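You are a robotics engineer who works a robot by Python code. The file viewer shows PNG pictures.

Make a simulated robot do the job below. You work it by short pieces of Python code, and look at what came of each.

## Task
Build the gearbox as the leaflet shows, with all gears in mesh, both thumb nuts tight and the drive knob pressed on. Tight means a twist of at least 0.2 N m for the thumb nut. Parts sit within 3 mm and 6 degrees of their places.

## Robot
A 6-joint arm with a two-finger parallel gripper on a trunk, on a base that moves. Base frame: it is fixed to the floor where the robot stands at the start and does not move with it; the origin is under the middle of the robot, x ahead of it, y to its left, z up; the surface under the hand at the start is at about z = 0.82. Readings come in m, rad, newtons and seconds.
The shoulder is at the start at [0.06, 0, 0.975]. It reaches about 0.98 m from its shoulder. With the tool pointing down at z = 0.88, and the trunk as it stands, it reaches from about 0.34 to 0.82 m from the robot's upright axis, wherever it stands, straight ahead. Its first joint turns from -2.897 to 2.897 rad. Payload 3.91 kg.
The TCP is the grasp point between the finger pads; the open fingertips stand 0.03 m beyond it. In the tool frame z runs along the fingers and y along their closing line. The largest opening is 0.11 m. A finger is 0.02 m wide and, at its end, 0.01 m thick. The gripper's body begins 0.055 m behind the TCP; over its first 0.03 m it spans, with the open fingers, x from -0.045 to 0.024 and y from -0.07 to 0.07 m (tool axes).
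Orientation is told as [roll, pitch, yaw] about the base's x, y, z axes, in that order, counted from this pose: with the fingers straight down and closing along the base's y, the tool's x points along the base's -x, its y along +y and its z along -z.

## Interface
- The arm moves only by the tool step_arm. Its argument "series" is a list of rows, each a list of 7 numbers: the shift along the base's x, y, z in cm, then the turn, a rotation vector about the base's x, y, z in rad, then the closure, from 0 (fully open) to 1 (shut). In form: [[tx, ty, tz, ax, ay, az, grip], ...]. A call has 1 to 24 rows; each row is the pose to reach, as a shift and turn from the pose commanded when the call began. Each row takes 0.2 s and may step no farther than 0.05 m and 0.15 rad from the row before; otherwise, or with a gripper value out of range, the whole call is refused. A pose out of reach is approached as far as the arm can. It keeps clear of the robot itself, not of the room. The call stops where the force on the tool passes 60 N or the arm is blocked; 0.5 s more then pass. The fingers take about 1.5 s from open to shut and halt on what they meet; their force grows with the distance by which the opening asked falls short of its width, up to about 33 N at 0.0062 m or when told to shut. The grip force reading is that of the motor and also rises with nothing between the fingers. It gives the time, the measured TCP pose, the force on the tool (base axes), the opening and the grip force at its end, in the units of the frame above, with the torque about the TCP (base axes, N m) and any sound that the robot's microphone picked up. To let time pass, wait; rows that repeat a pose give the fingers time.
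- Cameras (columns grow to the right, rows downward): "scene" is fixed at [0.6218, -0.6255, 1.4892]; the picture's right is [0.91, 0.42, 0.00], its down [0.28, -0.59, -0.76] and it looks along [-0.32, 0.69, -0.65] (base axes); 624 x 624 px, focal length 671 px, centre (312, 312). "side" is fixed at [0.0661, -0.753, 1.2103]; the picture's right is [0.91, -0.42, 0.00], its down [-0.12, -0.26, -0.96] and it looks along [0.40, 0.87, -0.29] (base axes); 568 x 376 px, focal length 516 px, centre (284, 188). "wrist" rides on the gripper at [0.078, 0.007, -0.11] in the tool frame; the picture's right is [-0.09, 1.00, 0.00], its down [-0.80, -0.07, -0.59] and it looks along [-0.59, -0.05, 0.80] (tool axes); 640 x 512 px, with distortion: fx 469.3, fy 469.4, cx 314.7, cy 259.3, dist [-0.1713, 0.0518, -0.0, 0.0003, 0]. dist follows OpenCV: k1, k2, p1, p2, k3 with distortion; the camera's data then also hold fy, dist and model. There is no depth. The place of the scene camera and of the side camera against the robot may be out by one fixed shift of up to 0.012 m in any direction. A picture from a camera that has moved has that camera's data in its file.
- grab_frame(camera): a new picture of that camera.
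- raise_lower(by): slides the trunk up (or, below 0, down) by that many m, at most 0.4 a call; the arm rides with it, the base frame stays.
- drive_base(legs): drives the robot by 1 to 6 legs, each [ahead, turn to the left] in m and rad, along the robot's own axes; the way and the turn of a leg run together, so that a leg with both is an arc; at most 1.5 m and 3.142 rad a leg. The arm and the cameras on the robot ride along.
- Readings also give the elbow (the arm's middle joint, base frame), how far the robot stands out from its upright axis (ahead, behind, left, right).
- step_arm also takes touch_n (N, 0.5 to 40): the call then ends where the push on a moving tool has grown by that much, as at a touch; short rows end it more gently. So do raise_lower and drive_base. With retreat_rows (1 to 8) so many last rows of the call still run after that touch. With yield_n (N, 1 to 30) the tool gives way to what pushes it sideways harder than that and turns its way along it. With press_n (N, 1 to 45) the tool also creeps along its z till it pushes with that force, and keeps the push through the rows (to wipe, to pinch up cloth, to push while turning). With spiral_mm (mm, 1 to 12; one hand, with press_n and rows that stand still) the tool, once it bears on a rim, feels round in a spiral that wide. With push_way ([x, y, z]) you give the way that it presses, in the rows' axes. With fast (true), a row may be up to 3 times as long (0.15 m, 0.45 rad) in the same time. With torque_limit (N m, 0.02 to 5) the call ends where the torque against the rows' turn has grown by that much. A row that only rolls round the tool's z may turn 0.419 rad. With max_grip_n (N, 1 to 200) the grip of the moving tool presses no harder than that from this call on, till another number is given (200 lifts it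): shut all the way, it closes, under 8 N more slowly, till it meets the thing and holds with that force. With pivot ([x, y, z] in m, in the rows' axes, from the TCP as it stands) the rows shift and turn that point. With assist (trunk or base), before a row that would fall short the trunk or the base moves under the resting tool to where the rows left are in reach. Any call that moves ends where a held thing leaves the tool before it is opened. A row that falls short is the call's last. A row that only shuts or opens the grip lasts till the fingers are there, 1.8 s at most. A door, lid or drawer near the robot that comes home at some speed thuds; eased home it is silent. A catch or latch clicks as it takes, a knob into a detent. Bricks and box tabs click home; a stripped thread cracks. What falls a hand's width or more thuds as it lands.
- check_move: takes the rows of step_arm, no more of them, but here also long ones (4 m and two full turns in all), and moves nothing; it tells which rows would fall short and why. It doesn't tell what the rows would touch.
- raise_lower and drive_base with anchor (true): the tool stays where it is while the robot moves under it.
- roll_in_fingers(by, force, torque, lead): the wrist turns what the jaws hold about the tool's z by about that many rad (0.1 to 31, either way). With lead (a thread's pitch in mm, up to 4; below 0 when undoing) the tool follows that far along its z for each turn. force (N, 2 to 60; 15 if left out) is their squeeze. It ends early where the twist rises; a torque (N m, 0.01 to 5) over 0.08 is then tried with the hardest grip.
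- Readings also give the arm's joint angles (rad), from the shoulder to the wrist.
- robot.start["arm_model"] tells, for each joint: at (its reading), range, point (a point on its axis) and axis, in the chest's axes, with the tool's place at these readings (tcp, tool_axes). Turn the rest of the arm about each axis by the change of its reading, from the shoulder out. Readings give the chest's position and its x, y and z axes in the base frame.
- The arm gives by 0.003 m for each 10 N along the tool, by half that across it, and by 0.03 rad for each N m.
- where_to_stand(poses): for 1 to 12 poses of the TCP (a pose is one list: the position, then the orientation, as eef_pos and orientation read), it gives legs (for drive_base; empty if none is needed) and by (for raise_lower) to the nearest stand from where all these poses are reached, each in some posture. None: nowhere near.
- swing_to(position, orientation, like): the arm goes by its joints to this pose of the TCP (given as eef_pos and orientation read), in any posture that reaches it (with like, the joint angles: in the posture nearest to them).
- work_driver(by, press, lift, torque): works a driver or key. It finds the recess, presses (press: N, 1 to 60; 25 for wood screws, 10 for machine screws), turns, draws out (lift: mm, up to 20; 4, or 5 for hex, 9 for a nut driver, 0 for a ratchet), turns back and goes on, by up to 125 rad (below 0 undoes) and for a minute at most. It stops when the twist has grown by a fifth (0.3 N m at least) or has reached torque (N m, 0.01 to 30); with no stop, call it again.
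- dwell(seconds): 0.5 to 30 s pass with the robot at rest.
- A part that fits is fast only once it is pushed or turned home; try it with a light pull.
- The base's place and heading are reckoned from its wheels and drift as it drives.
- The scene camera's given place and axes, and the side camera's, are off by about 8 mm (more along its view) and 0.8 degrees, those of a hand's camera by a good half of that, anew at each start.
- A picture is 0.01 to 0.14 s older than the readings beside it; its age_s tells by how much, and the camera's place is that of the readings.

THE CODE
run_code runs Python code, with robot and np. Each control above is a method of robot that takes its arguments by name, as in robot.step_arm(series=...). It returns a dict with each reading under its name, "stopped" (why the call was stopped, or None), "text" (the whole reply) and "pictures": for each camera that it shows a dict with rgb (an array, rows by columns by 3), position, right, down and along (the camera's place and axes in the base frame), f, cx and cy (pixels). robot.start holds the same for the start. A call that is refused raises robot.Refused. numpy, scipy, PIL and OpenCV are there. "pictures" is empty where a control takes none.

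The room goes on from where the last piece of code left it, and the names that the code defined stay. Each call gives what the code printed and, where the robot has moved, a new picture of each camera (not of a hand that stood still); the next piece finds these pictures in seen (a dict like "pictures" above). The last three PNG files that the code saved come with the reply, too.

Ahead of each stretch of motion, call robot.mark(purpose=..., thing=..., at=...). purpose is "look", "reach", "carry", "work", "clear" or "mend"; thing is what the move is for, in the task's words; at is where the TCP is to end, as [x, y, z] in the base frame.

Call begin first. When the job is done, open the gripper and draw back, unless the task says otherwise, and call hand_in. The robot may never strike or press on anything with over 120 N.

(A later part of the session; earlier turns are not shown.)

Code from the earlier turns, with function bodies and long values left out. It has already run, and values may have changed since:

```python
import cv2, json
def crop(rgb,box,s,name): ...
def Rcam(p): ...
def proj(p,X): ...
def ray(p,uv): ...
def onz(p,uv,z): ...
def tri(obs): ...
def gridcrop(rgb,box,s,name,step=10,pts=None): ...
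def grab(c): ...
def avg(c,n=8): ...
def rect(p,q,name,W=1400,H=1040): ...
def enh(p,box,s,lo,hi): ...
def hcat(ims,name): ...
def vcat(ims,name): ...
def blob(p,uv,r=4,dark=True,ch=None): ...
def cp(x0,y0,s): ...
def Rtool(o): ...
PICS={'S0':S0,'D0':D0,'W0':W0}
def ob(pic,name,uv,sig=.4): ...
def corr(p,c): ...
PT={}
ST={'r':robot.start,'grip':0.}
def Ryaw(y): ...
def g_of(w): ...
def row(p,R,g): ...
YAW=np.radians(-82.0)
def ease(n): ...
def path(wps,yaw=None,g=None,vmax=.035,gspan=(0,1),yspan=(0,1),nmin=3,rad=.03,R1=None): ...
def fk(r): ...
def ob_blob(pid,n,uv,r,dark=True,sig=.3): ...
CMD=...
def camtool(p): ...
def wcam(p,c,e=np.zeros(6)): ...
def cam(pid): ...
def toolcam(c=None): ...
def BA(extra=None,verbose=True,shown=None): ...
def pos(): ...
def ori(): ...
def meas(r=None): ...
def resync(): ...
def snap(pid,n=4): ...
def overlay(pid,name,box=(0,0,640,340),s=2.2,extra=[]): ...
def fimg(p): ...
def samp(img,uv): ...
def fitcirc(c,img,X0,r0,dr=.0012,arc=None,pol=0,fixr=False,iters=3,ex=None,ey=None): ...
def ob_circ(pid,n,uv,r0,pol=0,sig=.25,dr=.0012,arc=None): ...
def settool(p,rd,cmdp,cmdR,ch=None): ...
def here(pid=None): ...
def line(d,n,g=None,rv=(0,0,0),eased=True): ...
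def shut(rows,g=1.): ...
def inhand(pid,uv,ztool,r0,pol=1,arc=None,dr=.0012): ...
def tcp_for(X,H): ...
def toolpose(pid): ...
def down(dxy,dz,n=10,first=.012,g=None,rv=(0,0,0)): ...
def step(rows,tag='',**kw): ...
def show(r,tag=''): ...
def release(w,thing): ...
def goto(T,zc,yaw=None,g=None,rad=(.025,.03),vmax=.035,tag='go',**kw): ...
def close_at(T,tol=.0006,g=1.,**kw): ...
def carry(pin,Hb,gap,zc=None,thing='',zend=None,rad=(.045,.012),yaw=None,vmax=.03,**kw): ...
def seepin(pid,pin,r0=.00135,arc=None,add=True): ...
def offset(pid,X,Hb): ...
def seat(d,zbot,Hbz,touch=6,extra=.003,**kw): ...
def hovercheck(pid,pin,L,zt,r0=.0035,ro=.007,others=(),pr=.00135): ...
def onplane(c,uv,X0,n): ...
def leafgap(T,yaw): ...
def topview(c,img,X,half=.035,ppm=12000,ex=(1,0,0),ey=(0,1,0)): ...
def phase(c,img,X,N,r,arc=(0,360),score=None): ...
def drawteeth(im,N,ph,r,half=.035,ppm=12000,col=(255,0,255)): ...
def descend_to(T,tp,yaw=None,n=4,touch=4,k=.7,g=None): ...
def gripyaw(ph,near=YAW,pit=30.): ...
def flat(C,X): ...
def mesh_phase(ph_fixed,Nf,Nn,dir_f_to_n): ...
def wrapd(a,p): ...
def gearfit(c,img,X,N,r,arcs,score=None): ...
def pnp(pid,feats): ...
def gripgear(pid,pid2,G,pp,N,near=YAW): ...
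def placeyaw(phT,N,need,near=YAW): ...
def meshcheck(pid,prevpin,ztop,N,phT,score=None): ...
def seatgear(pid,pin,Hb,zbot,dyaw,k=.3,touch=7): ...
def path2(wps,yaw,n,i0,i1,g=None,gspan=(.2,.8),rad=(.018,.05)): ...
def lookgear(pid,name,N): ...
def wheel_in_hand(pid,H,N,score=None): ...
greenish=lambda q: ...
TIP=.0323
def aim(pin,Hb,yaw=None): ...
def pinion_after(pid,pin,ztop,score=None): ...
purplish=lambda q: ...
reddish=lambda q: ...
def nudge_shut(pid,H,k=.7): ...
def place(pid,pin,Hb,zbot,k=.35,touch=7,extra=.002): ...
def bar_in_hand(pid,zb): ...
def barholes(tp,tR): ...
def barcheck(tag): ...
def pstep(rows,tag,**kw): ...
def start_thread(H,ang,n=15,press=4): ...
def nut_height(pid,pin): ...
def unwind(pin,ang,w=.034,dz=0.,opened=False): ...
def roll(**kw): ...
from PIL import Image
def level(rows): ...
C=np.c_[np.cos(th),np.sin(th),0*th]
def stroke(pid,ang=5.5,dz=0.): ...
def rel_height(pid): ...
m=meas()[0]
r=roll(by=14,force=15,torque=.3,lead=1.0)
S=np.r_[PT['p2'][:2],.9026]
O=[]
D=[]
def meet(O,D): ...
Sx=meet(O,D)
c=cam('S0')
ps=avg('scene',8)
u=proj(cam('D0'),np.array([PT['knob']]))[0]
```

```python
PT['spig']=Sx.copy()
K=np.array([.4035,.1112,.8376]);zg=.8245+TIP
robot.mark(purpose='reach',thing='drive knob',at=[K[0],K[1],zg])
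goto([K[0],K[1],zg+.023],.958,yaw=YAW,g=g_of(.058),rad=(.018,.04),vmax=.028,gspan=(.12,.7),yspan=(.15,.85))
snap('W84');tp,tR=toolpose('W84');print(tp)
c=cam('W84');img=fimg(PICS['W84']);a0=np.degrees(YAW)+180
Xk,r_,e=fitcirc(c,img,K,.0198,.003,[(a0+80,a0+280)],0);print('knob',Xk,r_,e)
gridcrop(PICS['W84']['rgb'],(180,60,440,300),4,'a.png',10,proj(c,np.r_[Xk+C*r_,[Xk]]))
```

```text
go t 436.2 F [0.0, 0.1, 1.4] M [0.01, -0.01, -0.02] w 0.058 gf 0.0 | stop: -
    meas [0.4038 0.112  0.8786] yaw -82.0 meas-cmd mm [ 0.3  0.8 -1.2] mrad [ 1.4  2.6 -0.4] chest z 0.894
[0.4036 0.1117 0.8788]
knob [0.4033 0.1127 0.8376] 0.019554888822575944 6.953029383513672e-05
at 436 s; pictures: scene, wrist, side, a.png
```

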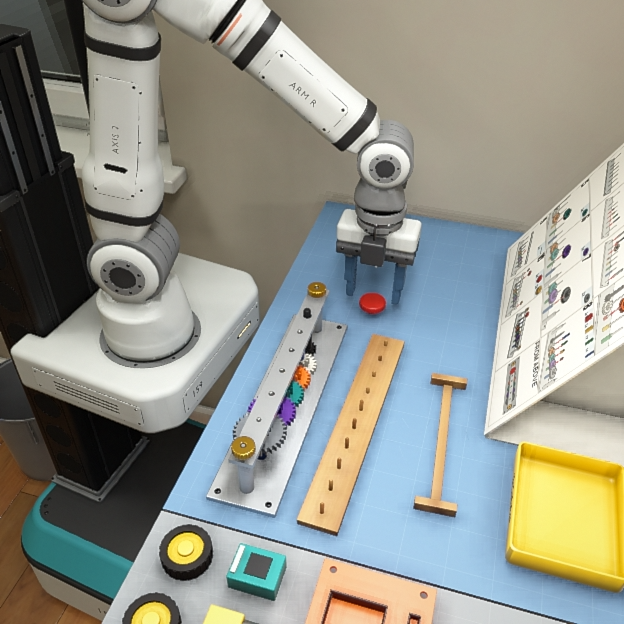

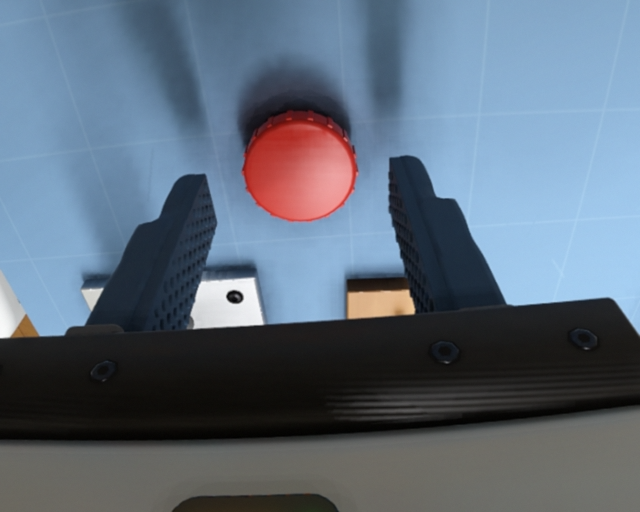

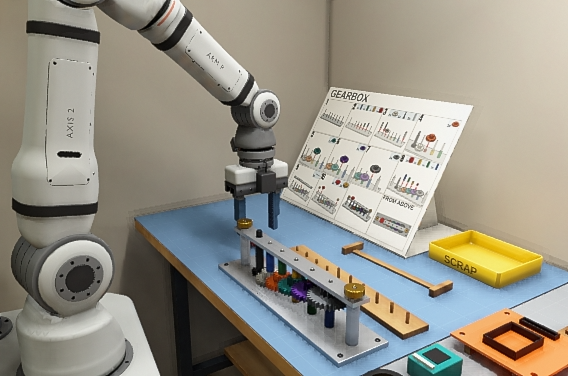

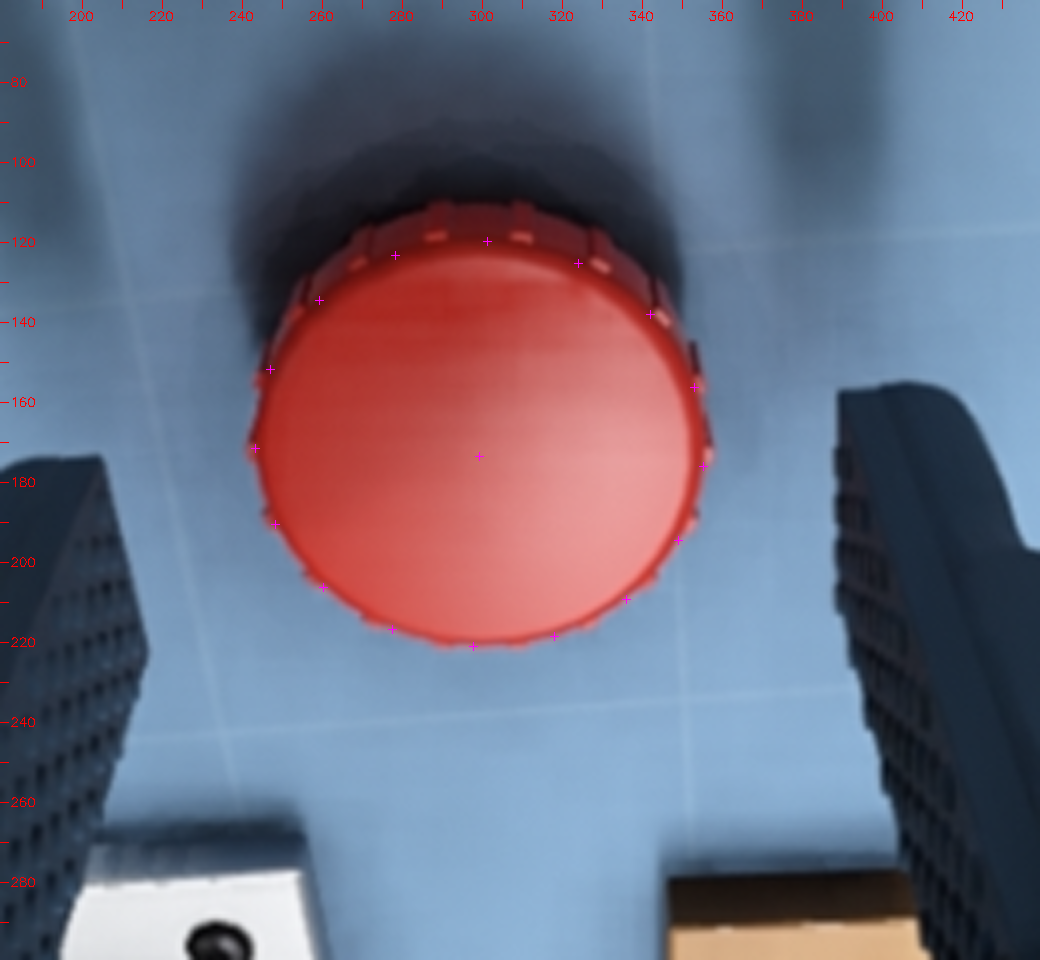

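```python
pnp('W84',[('sB',.0038,1)])
O=[];D=[]
for k,arc in[('W77',[(0,175)]),('W78',[(0,175)]),('W84',[(a0+80,a0+280)])]:
    c=cam(k);X,r_,e=fitcirc(c,fimg(PICS[k]),[.4033,.112,.8368],.0197,.002,arc,0);print(k,X.round(5),round(r_*1000,2),round(e*1000,3))
    d=ray(c,proj(c,X)[0]);O.append(c['position']);D.append(d/np.linalg.norm(d))
Kx=meet(O,D);tp,tR=toolpose('W84');print(tp)
assert np.linalg.norm(Kx[:2]-K[:2])<.003
descend_to(np.r_[Kx[:2],zg],tp,None,k=.7)
step([[0,0,0,0,0,0,1.]],'shut')
snap('W85');tp,tR=toolpose('W85');print(tp)
HK=inhand('W85',None,tp[2]-Kx[2],.0197,pol=0,arc=[(115,245)],dr=.002)
gridcrop(PICS['W85']['rgb'],(180,80,440,320),4,'a.png',10,proj(toolcam(),np.r_[HK+C*.0197,[HK]]))
```

```text
W84 pnp [ 0.25 -0.09  0.04 -0.05 -0.08  0.13] res [[0.0, 0.0]]
W77 [0.4033 0.1124 0.8368] 19.69 0.088
W78 [0.4033 0.1124 0.8368] 19.64 0.093
W84 [0.4036 0.1122 0.8368] 19.69 0.065
meet [0.4034 0.1123 0.8369] [np.float64(0.07), np.float64(0.13), np.float64(0.19)]
[0.4038 0.1116 0.8788]
down t 437.6 F [0.1, -0.5, 0.4] M [0.01, 0.05, 0.0] w 0.058 gf 0.0 | stop: -
    meas [0.4036 0.1114 0.8581] yaw -82.1 meas-cmd mm [ 0.4 -0.3  0.8] mrad [ 1.5  1.9 -1.8] chest z 0.894
shut t 438.4 F [-0.3, -0.1, 0.3] M [0.01, -0.01, -0.01] w 0.0381 gf 33.5 | stop: -
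    ['mean force: [-0.2, -0.26, 0.21]']
    meas [0.4039 0.1115 0.858 ] yaw -82.1 meas-cmd mm [ 0.7 -0.2  0.7] mrad [ 2.   0.6 -1.8] chest z 0.894
[0.4038 0.1112 0.8577]
inhand [ 0.67 -0.14 20.84] r 19.45 err 0.04
at 438 s; pictures: scene, wrist, side, a.png
```

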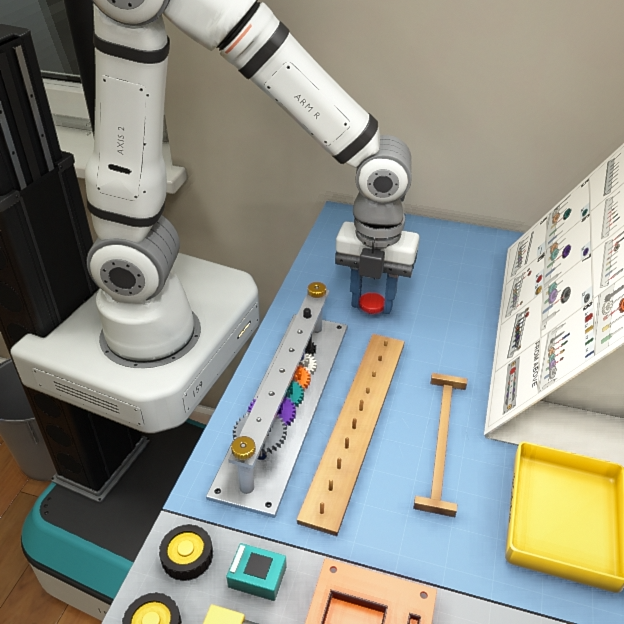

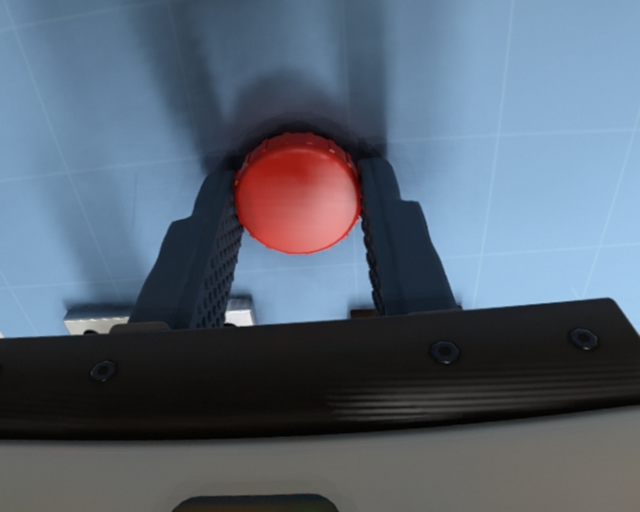

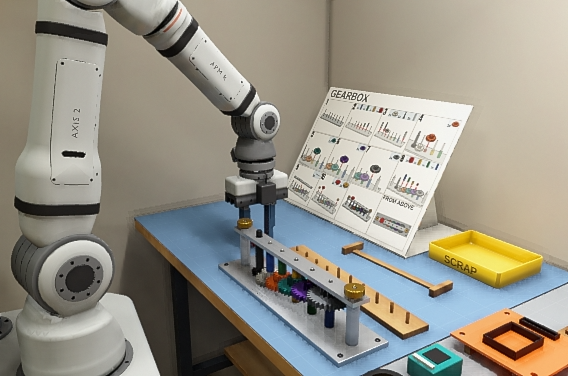

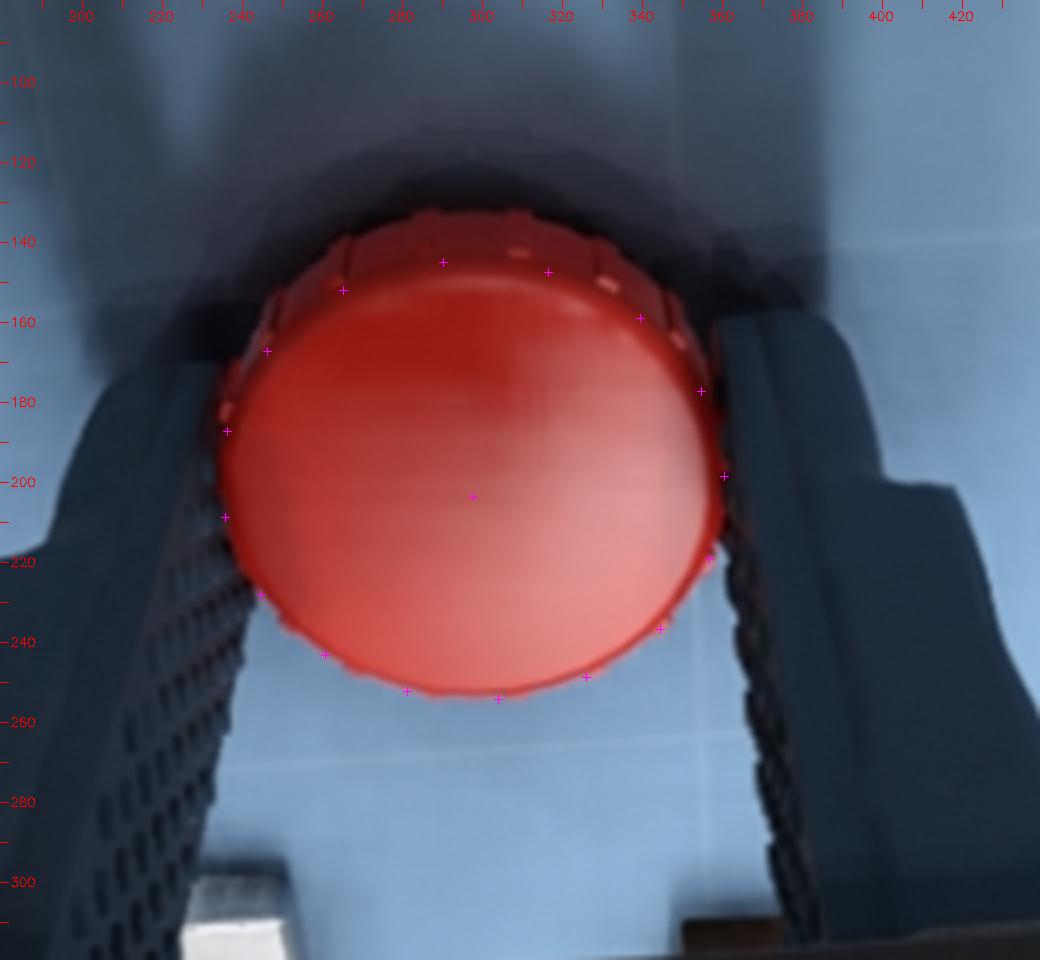

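```python
HKb=np.array([.0009,-.0001,tp[2]-.8195]);print(HKb)
carry('spig',HKb,.009,zc=.967,thing='drive knob',zend=.932,yaw=YAW,rad=(.04,.012),vmax=.028)
snap('W86')
pnp('W86',[('sA',.0038,1),('sB',.0038,1),('p1t',.002,-1)])
HK2=inhand('W86',None,HK[2],.0197,pol=0,arc=[(115,245)],dr=.002)
d=offset('W86',PT['spig'],HKb);aim('spig',HKb)
overlay('W86','a.png',(140,0,480,300),3.5)
```

```text
[ 0.0009 -0.0001  0.0382]
carry t 441.2 F [-0.6, 0.6, 0.1] M [0.01, -0.04, 0.02] w 0.0381 gf 33.0 | stop: -
    meas [ 0.3531 -0.0199  0.9511] yaw -82.0 meas-cmd mm [-1.2  0.6 -0.4] mrad [ 0.9  1.6 -0.2] chest z 0.894
skip sA 0.0022224562902470233 0.00021981730294149478
skip sB 0.0033681350845876346 0.0004383986963185031
W86 pnp [ 0.04  0.2  -0.04  0.05 -0.01 -0.02] res [[0.0, -0.0]]
inhand [ 0.95 -0.17 20.84] r 19.63 err 0.07
part-pin mm [-0.99  0.58  8.73]
cmd-want mm [0.  0.2]
at 441 s; pictures: scene, wrist, side, a.png
```

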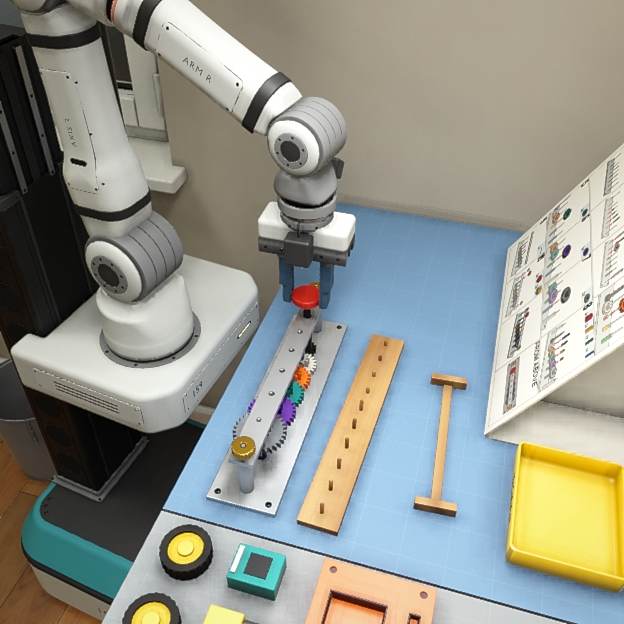

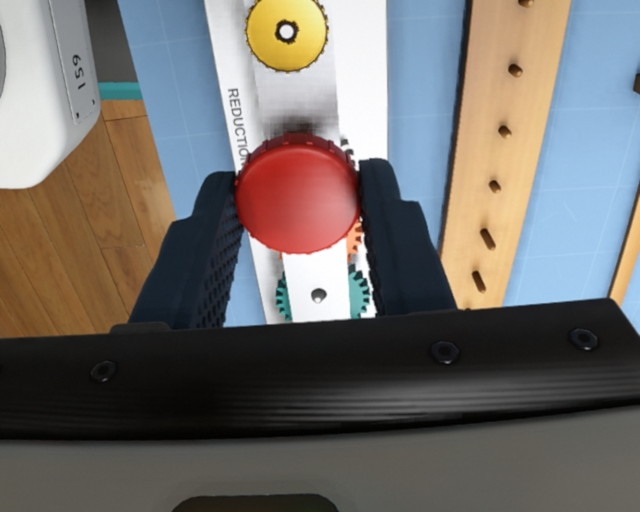

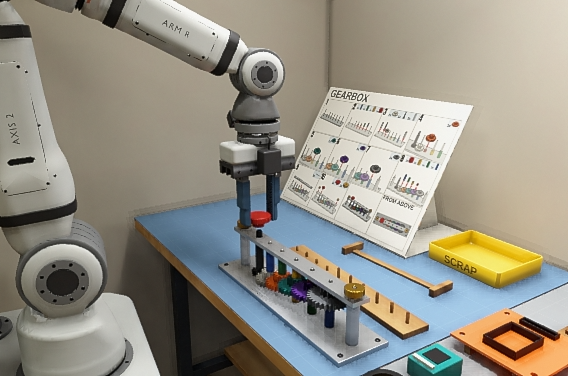

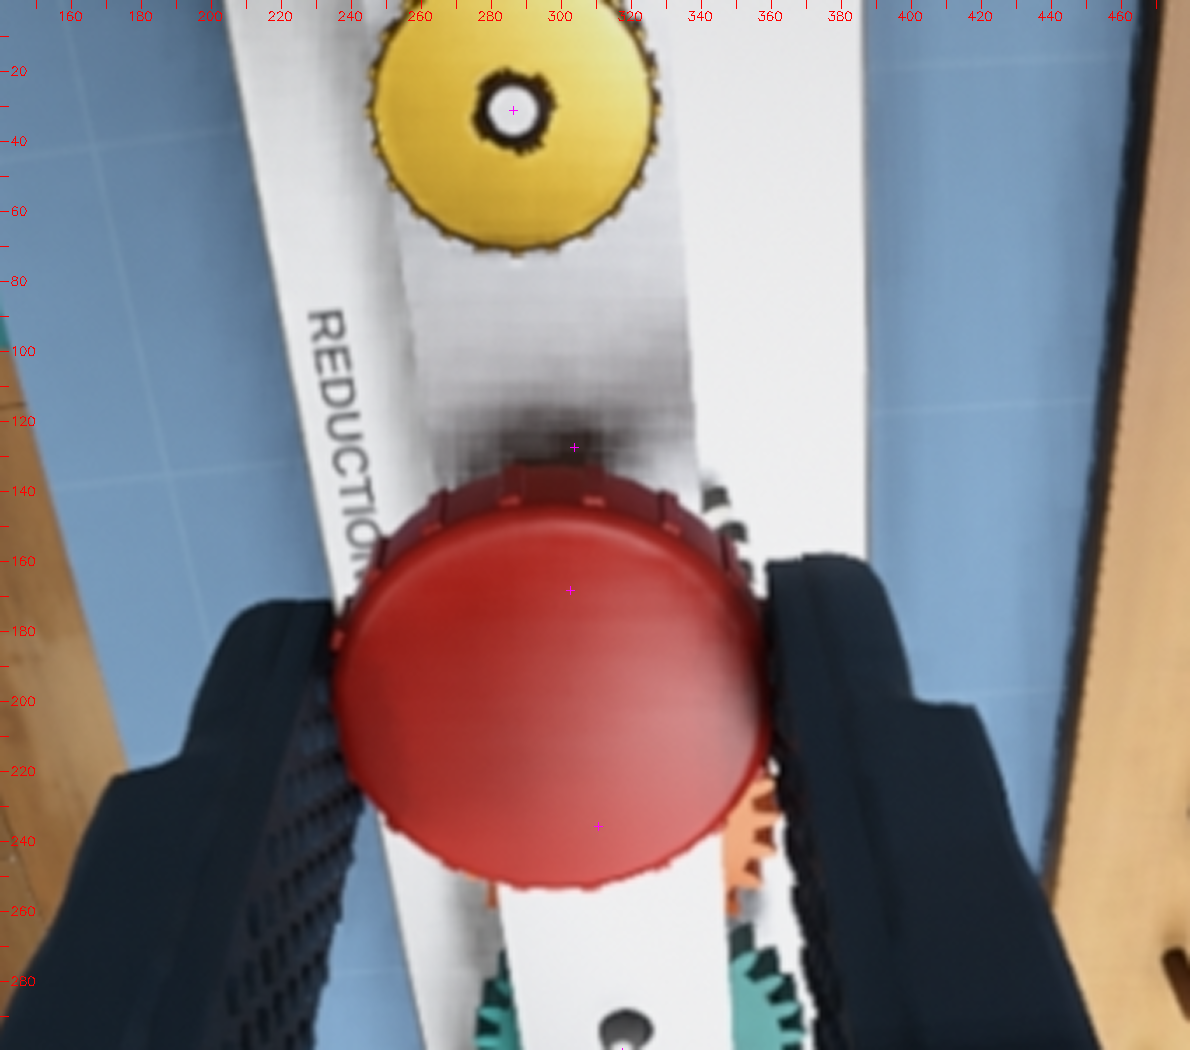

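```python
dx,dy=.0005,-.0004
rows=[[dx*100*min(1,(i+1)/2),dy*100*min(1,(i+1)/2),-z*100,0,0,0,1.] for i,z in enumerate([.003,.006,.008,.010,.012,.014,.016,.018,.020])]
step(rows,'down',touch_n=4)
snap('W87');pnp('W87',[('p1t',.002,-1)])
HK3=inhand('W87',None,HK[2],.0197,pol=0,arc=[(115,245)],dr=.002)
d=offset('W87',PT['spig'],HKb)
pd=avg('side',8);u=proj(cam('D0'),np.array([PT['spig']]))[0]
gridcrop(pd['rgb'],(int(u[0])-30,int(u[1])-25,int(u[0])+30,int(u[1])+25),16,'b.png',10)
```

```text
down t 443.7 F [0.3, -0.2, 0.7] M [0.0, 0.0, -0.03] w 0.0381 gf 33.3 | stop: stopped in row 9: the force on the tool changed by as much as was asked; the commanded pose now lies on the row's line, as far along as the tool got
    ['heard: snap']
    meas [ 0.3545 -0.0211  0.9347] yaw -82.1 meas-cmd mm [-0.3 -0.3  0. ] mrad [ 2.2  1.  -1.6] chest z 0.894
W87 pnp [-0.12  0.77 -0.11  0.08  0.02  0.01] res [[-0.0, -0.1]]
inhand [ 1.12 -0.15 20.84] r 19.79 err 0.11
part-pin mm [ 0.02 -0.27 -8.04]
at 444 s; pictures: scene, wrist, side, b.png
```

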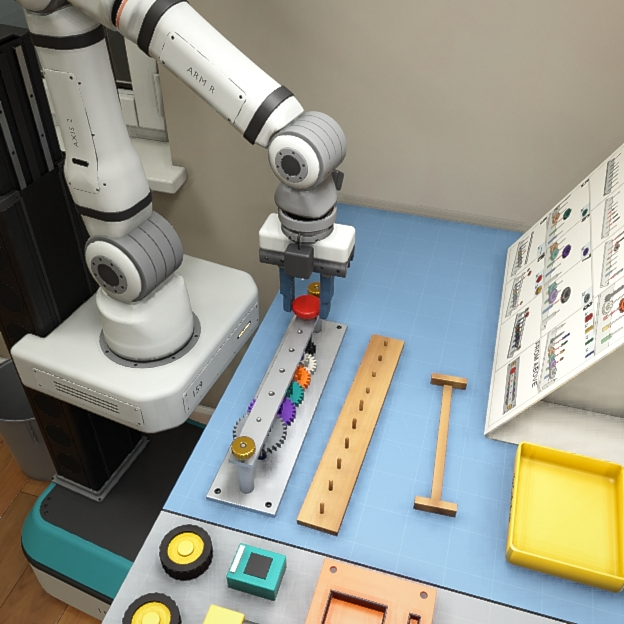

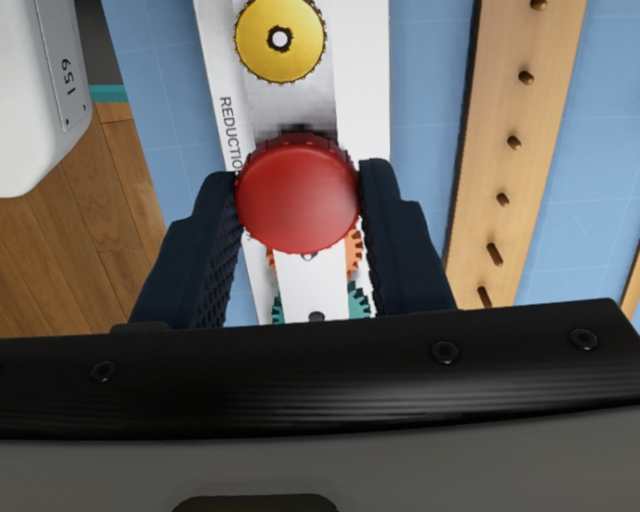

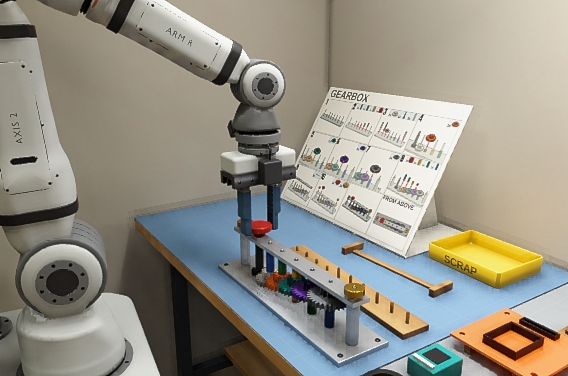

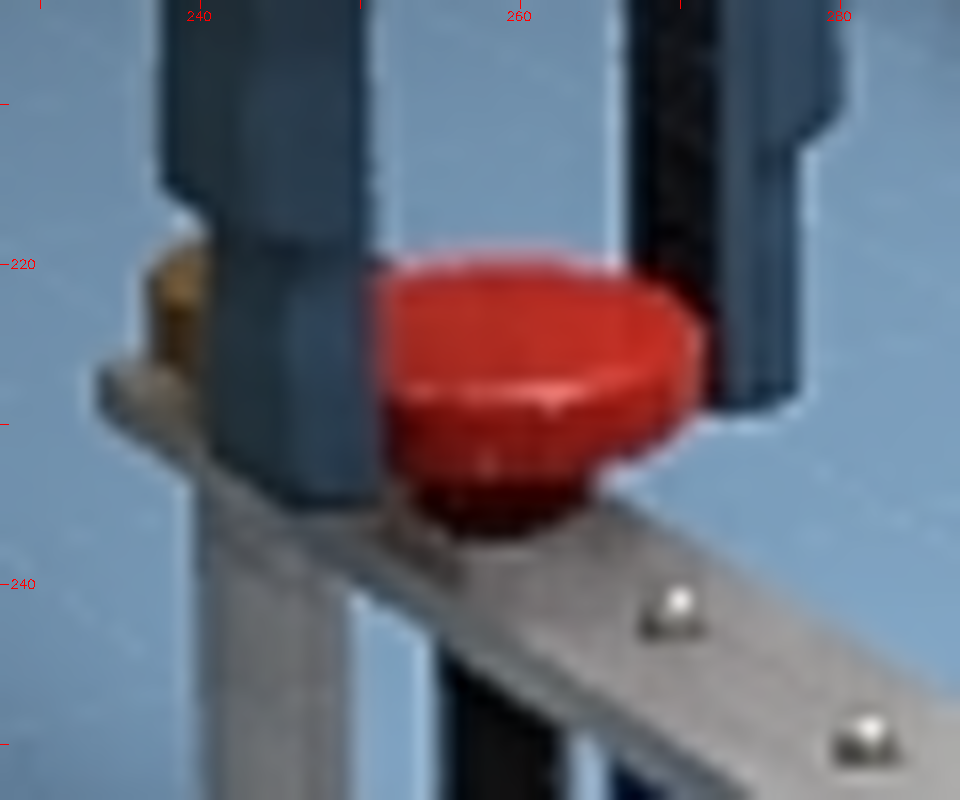

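```python
robot.mark(purpose='work',thing='drive knob',at=[.3541,-.0204,.933])
z0=meas()[0][2]
r=pstep([[0,0,0,0,0,0,1.]]*6,'press',press_n=20)
print(r['text'])
snap('W88');pnp('W88',[('p1t',.002,-1)])
HK4=inhand('W88',None,HK[2],.0197,pol=0,arc=[(115,245)],dr=.003)
d=offset('W88',PT['spig'],HKb)
pd=avg('side',8)
gridcrop(pd['rgb'],(int(u[0])-30,int(u[1])-25,int(u[0])+30,int(u[1])+25),16,'b.png',10)
```

```text
press t 445.0 F [-2.2, -0.2, 19.1] M [0.05, 0.06, -0.01] w 0.0381 gf 32.8 | stop: -
    ['mean force: [-1.51, -0.11, 17.55]']
    meas [ 0.355  -0.0212  0.9347] yaw -82.0 meas-cmd mm [0. 0. 0.] mrad [ 2.  -3.1 -0.5] chest z 0.8941
time_s: 445.0
eef_pos: [0.3545, -0.0215, 0.934]
orientation: [0.002, 0.003, -1.433]
contact_force: [-2.2, -0.2, 19.1]
mean force: [-1.51, -0.11, 17.55]
moment: [0.05, 0.06, -0.01]
width: 0.0381
gripper_force: 32.8
joint angles: [0.072, -0.201, 0.0, 2.302, 0.002, 1.037, 1.358]
elbow: [0.0174, 0.0026, 1.2941]
joints allow a turn about the tool's z of: [1.571, -4.363]
trunk travel left (down, up): [-0.32, 0.29]
robot x, y, heading: [-0.0007, -0.002, -0.0]
stands out: [0.413, 0.26, 0.263, 0.263]
chest position: [0.0, -0.0007, 0.8941]
chest axes: [[1.0, 0.0, 0.001], [0.0, 1.0, -0.0001], [-0.001, 0.0001, 1.0]]
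W88 pnp [-0.63  0.23 -0.01  0.04  0.1   0.16] res [[-0.1, -0.0]]
inhand [ 1.43 -0.16 20.84] r 20.09 err 0.21
part-pin mm [ 0.   -0.25 -7.87]
at 445 s; pictures: scene, wrist, side, b.png
```

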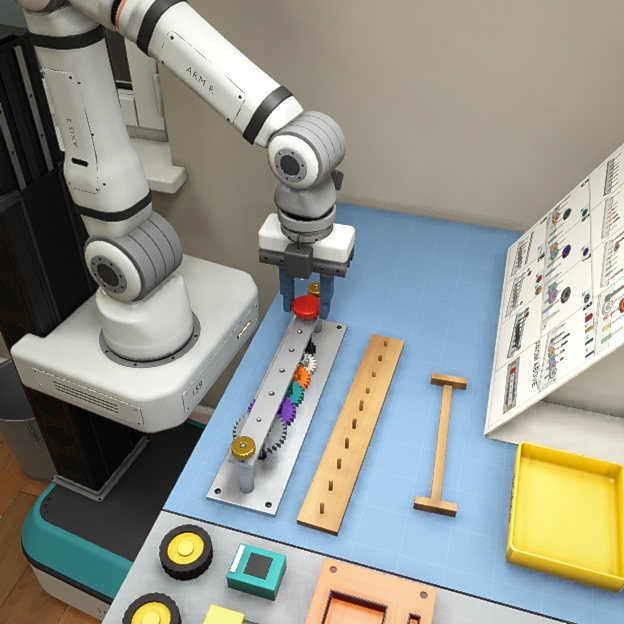

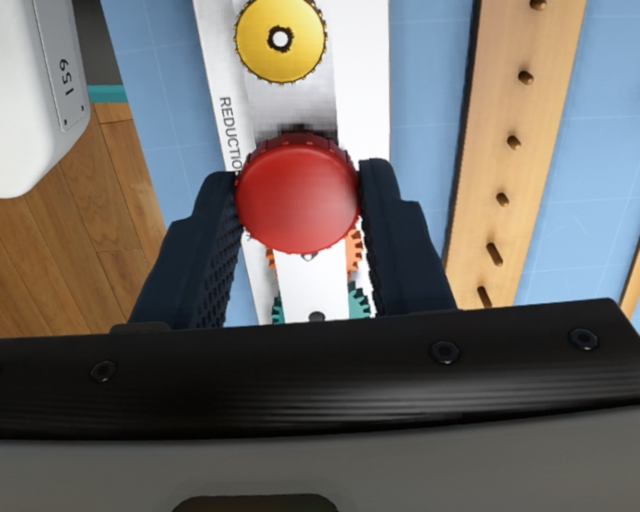

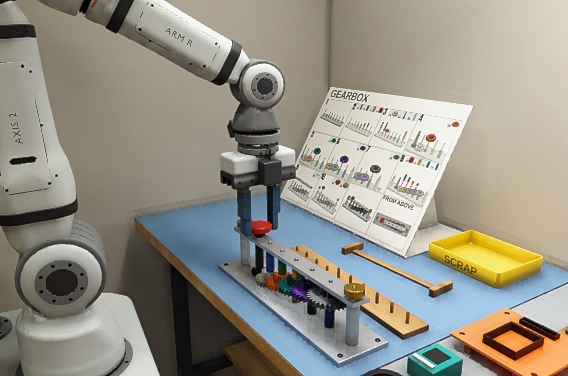

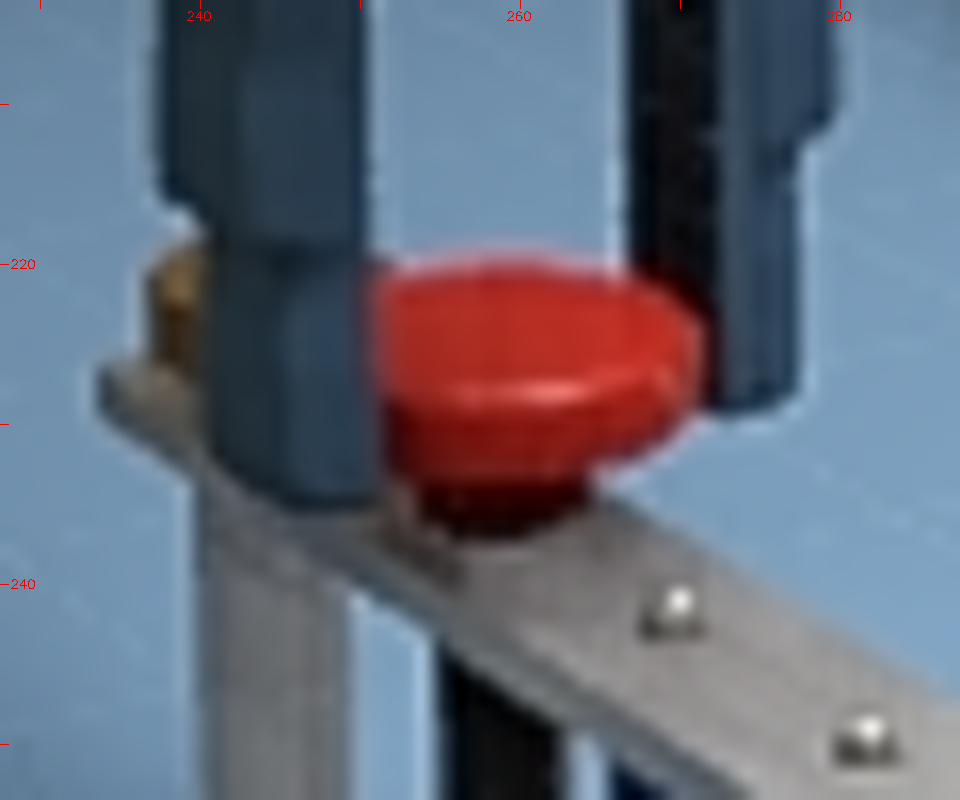

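```python
z0=meas()[0][2]
r=step([[0,0,.25,0,0,0,1.],[0,0,.5,0,0,0,1.]],'ease')
print('rose mm',(meas()[0][2]-z0)*1000)
if r['contact_force'][2]>-3:
    r=step([[0,0,.1*i,0,0,0,1.] for i in range(1,7)],'pull',touch_n=6)
    print(r['text']);print('rose mm',(meas()[0][2]-z0)*1000)
snap('W89');pnp('W89',[('p1t',.002,-1)])
d=offset('W89',PT['spig'],HKb)
pd2=avg('side',8)
box=(int(u[0])-30,int(u[1])-25,int(u[0])+40,int(u[1])+70)
a=cv2.resize(pd['rgb'][box[1]:box[3],box[0]:box[2]],None,fx=9,fy=9,interpolation=cv2.INTER_CUBIC);b=cv2.resize(pd2['rgb'][box[1]:box[3],box[0]:box[2]],None,fx=9,fy=9,interpolation=cv2.INTER_CUBIC)
Image.fromarray(np.hstack([a,b])).save('b.png')
```

```text
ease t 445.6 F [0.6, 0.8, 5.6] M [0.0, -0.04, 0.01] w 0.0381 gf 33.1 | stop: -
    meas [ 0.3547 -0.0211  0.9347] yaw -82.1 meas-cmd mm [-0.1 -0.3 -5. ] mrad [ 2.1 -0.4 -1.9] chest z 0.8942
rose mm 0.039362520949381974
pull t 447.2 F [0.1, 0.6, -0.6] M [0.06, 0.0, 0.0] w 0.0381 gf 32.7 | stop: stopped in row 5: the force on the tool changed by as much as was asked; the commanded pose now lies on the row's line, as far along as the tool got
    meas [ 0.3544 -0.0212  0.9351] yaw -82.0 meas-cmd mm [-0.4 -0.3 -7.6] mrad [ 2.2  0.3 -0.5] chest z 0.8946
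time_s: 447.2
eef_pos: [0.3545, -0.0216, 0.9345]
orientation: [0.0, 0.003, -1.433]
contact_force: [0.1, 0.6, -0.6]
moment: [0.06, 0.0, 0.0]
width: 0.0381
gripper_force: 32.7
joint angles: [0.072, -0.202, 0.0, 2.302, 0.002, 1.042, 1.358]
elbow: [0.0194, 0.0016, 1.2948]
joints allow a turn about the tool's z of: [1.571, -4.363]
trunk travel left (down, up): [-0.32, 0.29]
robot x, y, heading: [-0.0007, -0.002, -0.0]
stands out: [0.413, 0.26, 0.263, 0.263]
chest position: [-0.0007, 0.0002, 0.8946]
chest axes: [[1.0, 0.0, 0.0], [0.0, 1.0, -0.0001], [0.0, 0.0001, 1.0]]
stopped in row 5: the force on the tool changed by as much as was asked; the commanded pose now lies on the row's line, as far along as the tool got
rose mm 0.3766066903965193
W89 pnp [-0.11  0.37 -0.06  0.05  0.02  0.02] res [[-0.0, -0.0]]
part-pin mm [-0.05 -0.22 -6.73]
at 447 s; pictures: scene, wrist, side, b.png
```

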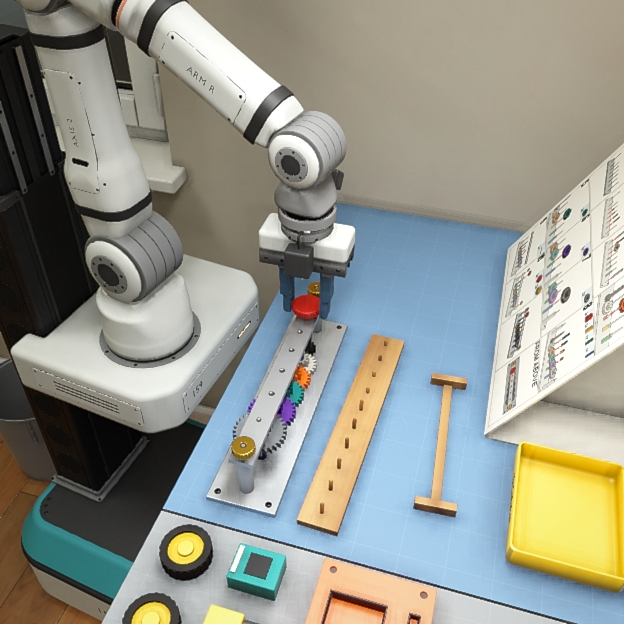

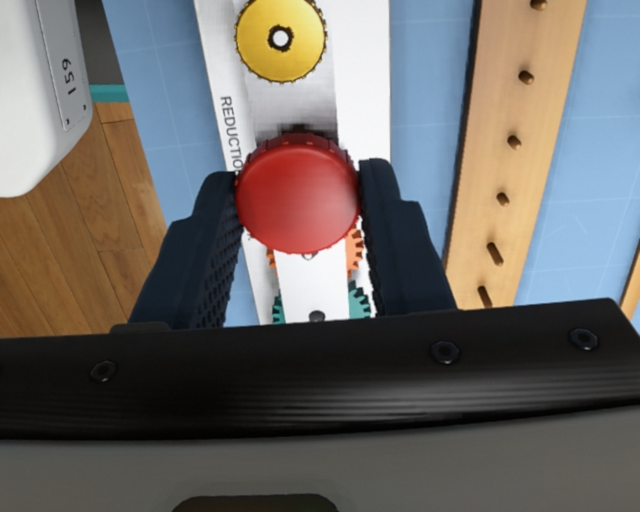

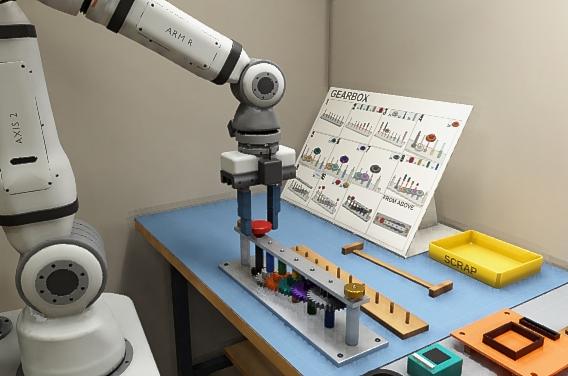

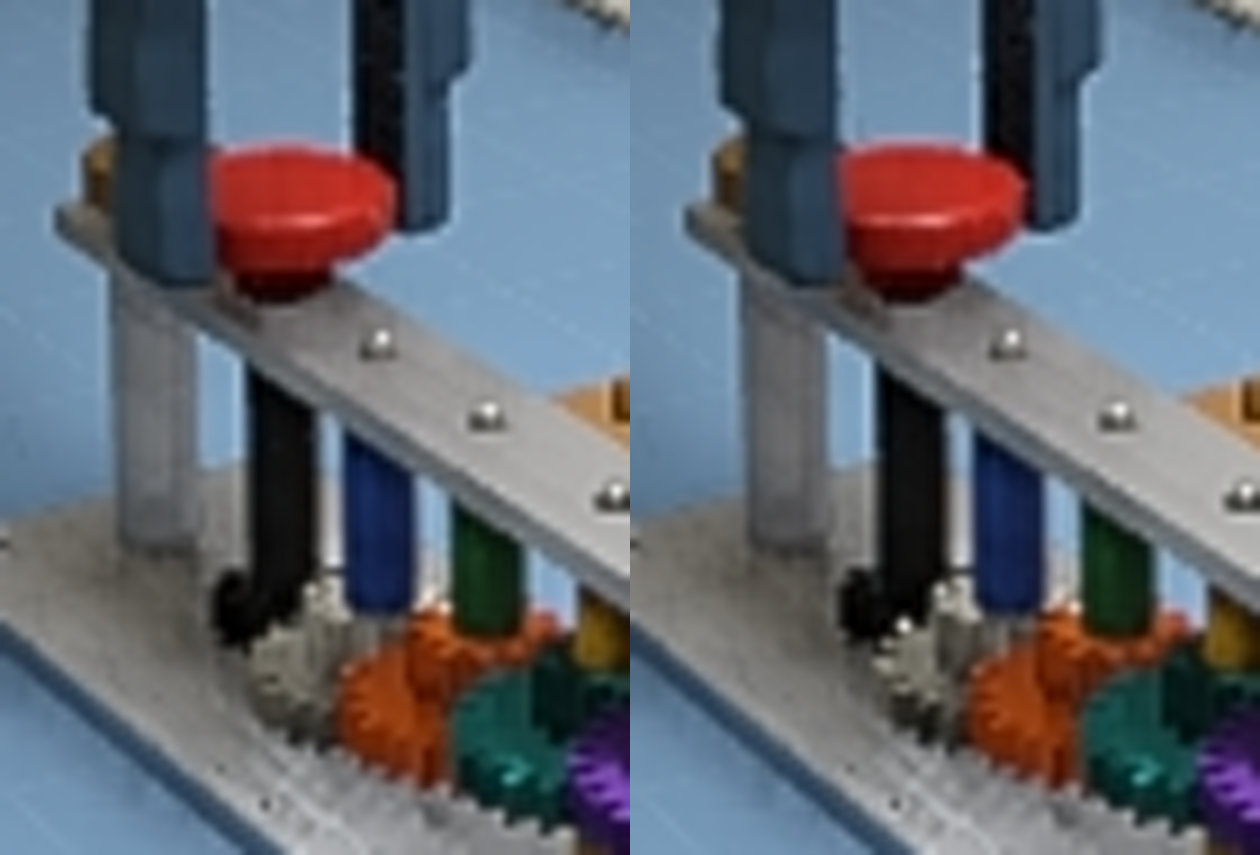

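```python
CMD['p']=meas()[0].copy()
r=step([[0,0,.1*i,0,0,0,1.] for i in range(1,6)],'pull',touch_n=5)
print(r['text']);print('rose mm',(meas()[0][2]-z0)*1000)
snap('W90');pnp('W90',[('p1t',.002,-1)])
d=offset('W90',PT['spig'],HKb)
pd3=avg('side',8)
b=cv2.resize(pd3['rgb'][box[1]:box[3],box[0]:box[2]],None,fx=9,fy=9,interpolation=cv2.INTER_CUBIC)
Image.fromarray(np.hstack([a,b])).save('b.png')
```

```text
pull t 448.4 F [0.4, -0.5, 1.6] M [-0.04, 0.0, 0.0] w 0.0381 gf 32.8 | stop: stopped in row 3: the force on the tool changed by as much as was asked; the commanded pose now lies on the row's line, as far along as the tool got
    ['heard: pop']
    meas [ 0.3546 -0.0212  0.936 ] yaw -82.1 meas-cmd mm [ 0.2 -0.  -0.1] mrad [ 2.2  0.3 -1.9] chest z 0.8946
time_s: 448.4
eef_pos: [0.3545, -0.0216, 0.9358]
orientation: [0.0, 0.003, -1.433]
contact_force: [0.4, -0.5, 1.6]
moment: [-0.04, 0.0, 0.0]
width: 0.0381
gripper_force: 32.8
joint angles: [0.072, -0.202, 0.0, 2.3, 0.002, 1.044, 1.36]
elbow: [0.0194, 0.0016, 1.2948]
joints allow a turn about the tool's z of: [1.571, -4.363]
trunk travel left (down, up): [-0.32, 0.29]
robot x, y, heading: [-0.0007, -0.002, -0.0]
stands out: [0.413, 0.26, 0.263, 0.263]
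chest position: [-0.0008, 0.0001, 0.8946]
chest axes: [[1.0, 0.0, 0.0001], [0.0, 1.0, 0.0], [-0.0001, 0.0, 1.0]]
heard: pop
stopped in row 3: the force on the tool changed by as much as was asked; the commanded pose now lies on the row's line, as far along as the tool got
rose mm 1.3029283798446922
W90 pnp [-0.25  0.35 -0.05  0.05  0.05  0.07] res [[-0.0, -0.0]]
part-pin mm [-0.08 -0.29 -6.65]
at 448 s; pictures: scene, wrist, side, b.png
```

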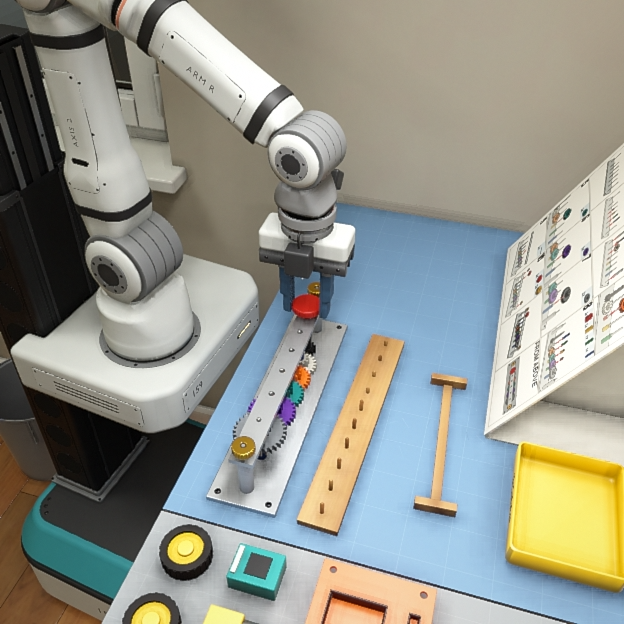

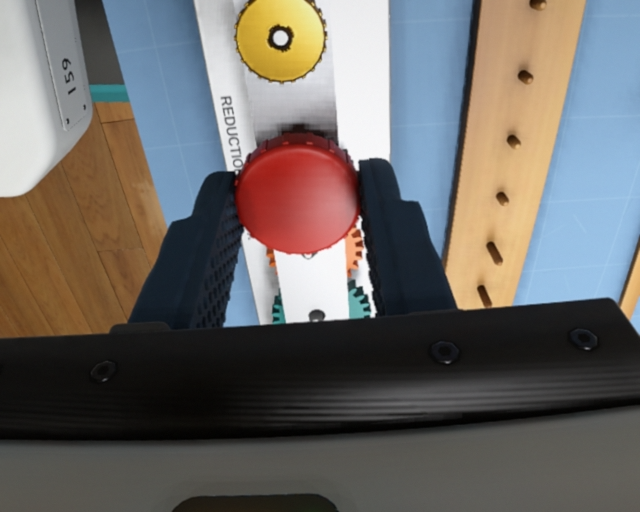

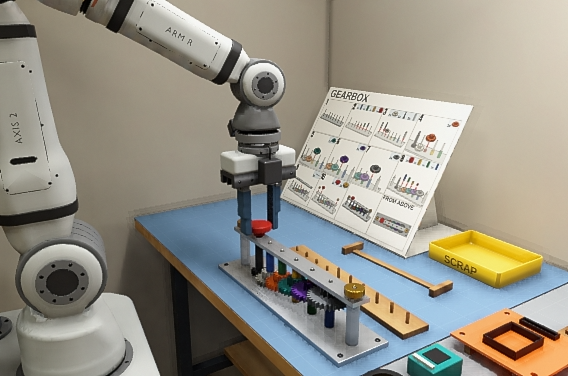

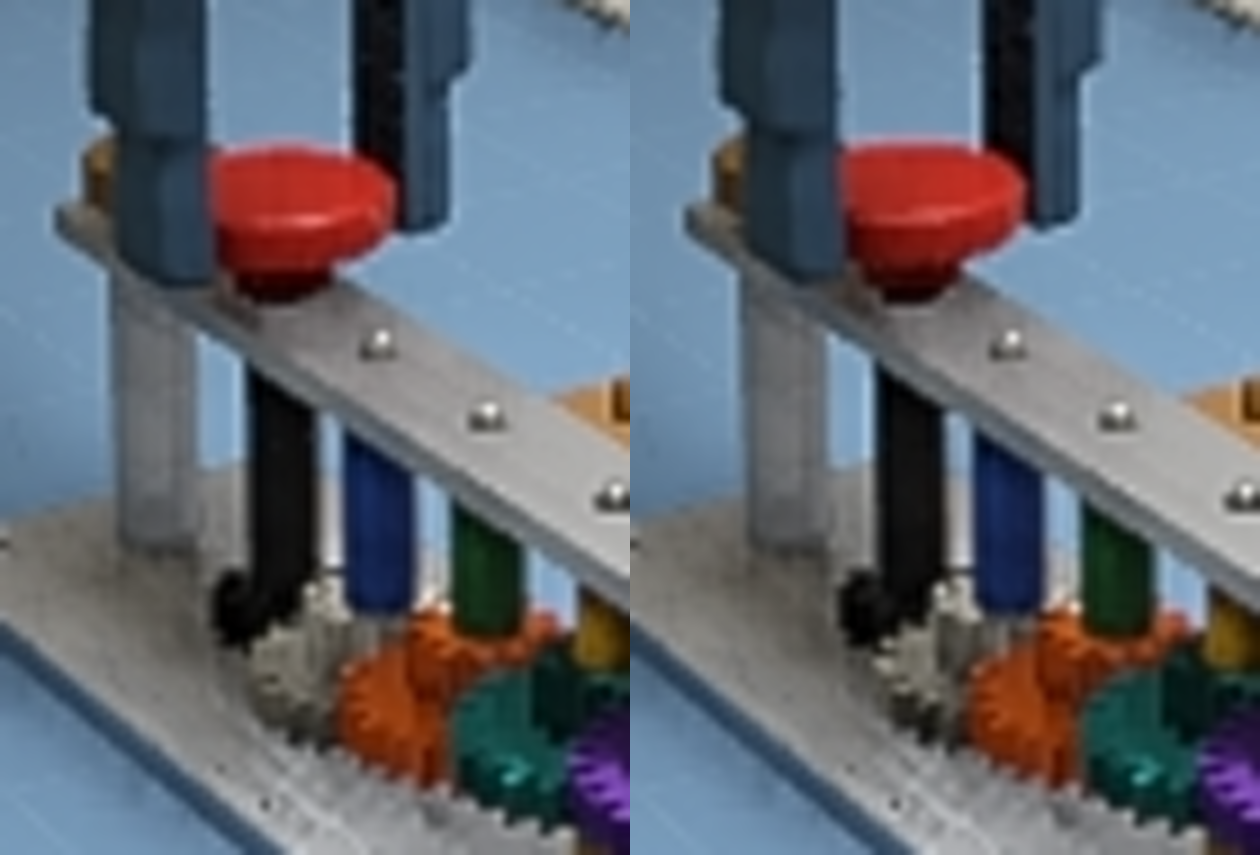

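```python
robot.mark(purpose='mend',thing='drive knob',at=[.3545,-.0208,.9347])
step(line([0,0,.0095],3),'lift')
snap('W91');pnp('W91',[('p1t',.002,-1)])
HK5=inhand('W91',None,HK[2],.0197,pol=0,arc=[(115,245)],dr=.002)
d=offset('W91',PT['spig'],HKb)
pd4=avg('side',8)
b=cv2.resize(pd4['rgb'][box[1]:box[3],box[0]:box[2]],None,fx=9,fy=9,interpolation=cv2.INTER_CUBIC)
Image.fromarray(np.hstack([a,b])).save('b.png')
```

```text
lift t 449.3 F [0.0, -0.1, -0.3] M [0.01, 0.0, 0.03] w 0.0381 gf 32.6 | stop: -
    meas [ 0.3536 -0.0193  0.945 ] yaw -82.0 meas-cmd mm [-0.8  1.9 -0.5] mrad [ 1.4  0.5 -0.2] chest z 0.8945
W91 pnp [ 0.15 -0.23  0.03 -0.05 -0.04 -0.04] res [[0.0, 0.0]]
inhand [ 0.87 -0.16 20.84] r 19.55 err 0.07
part-pin mm [-0.63  0.63  2.56]
at 449 s; pictures: scene, wrist, side, b.png
```

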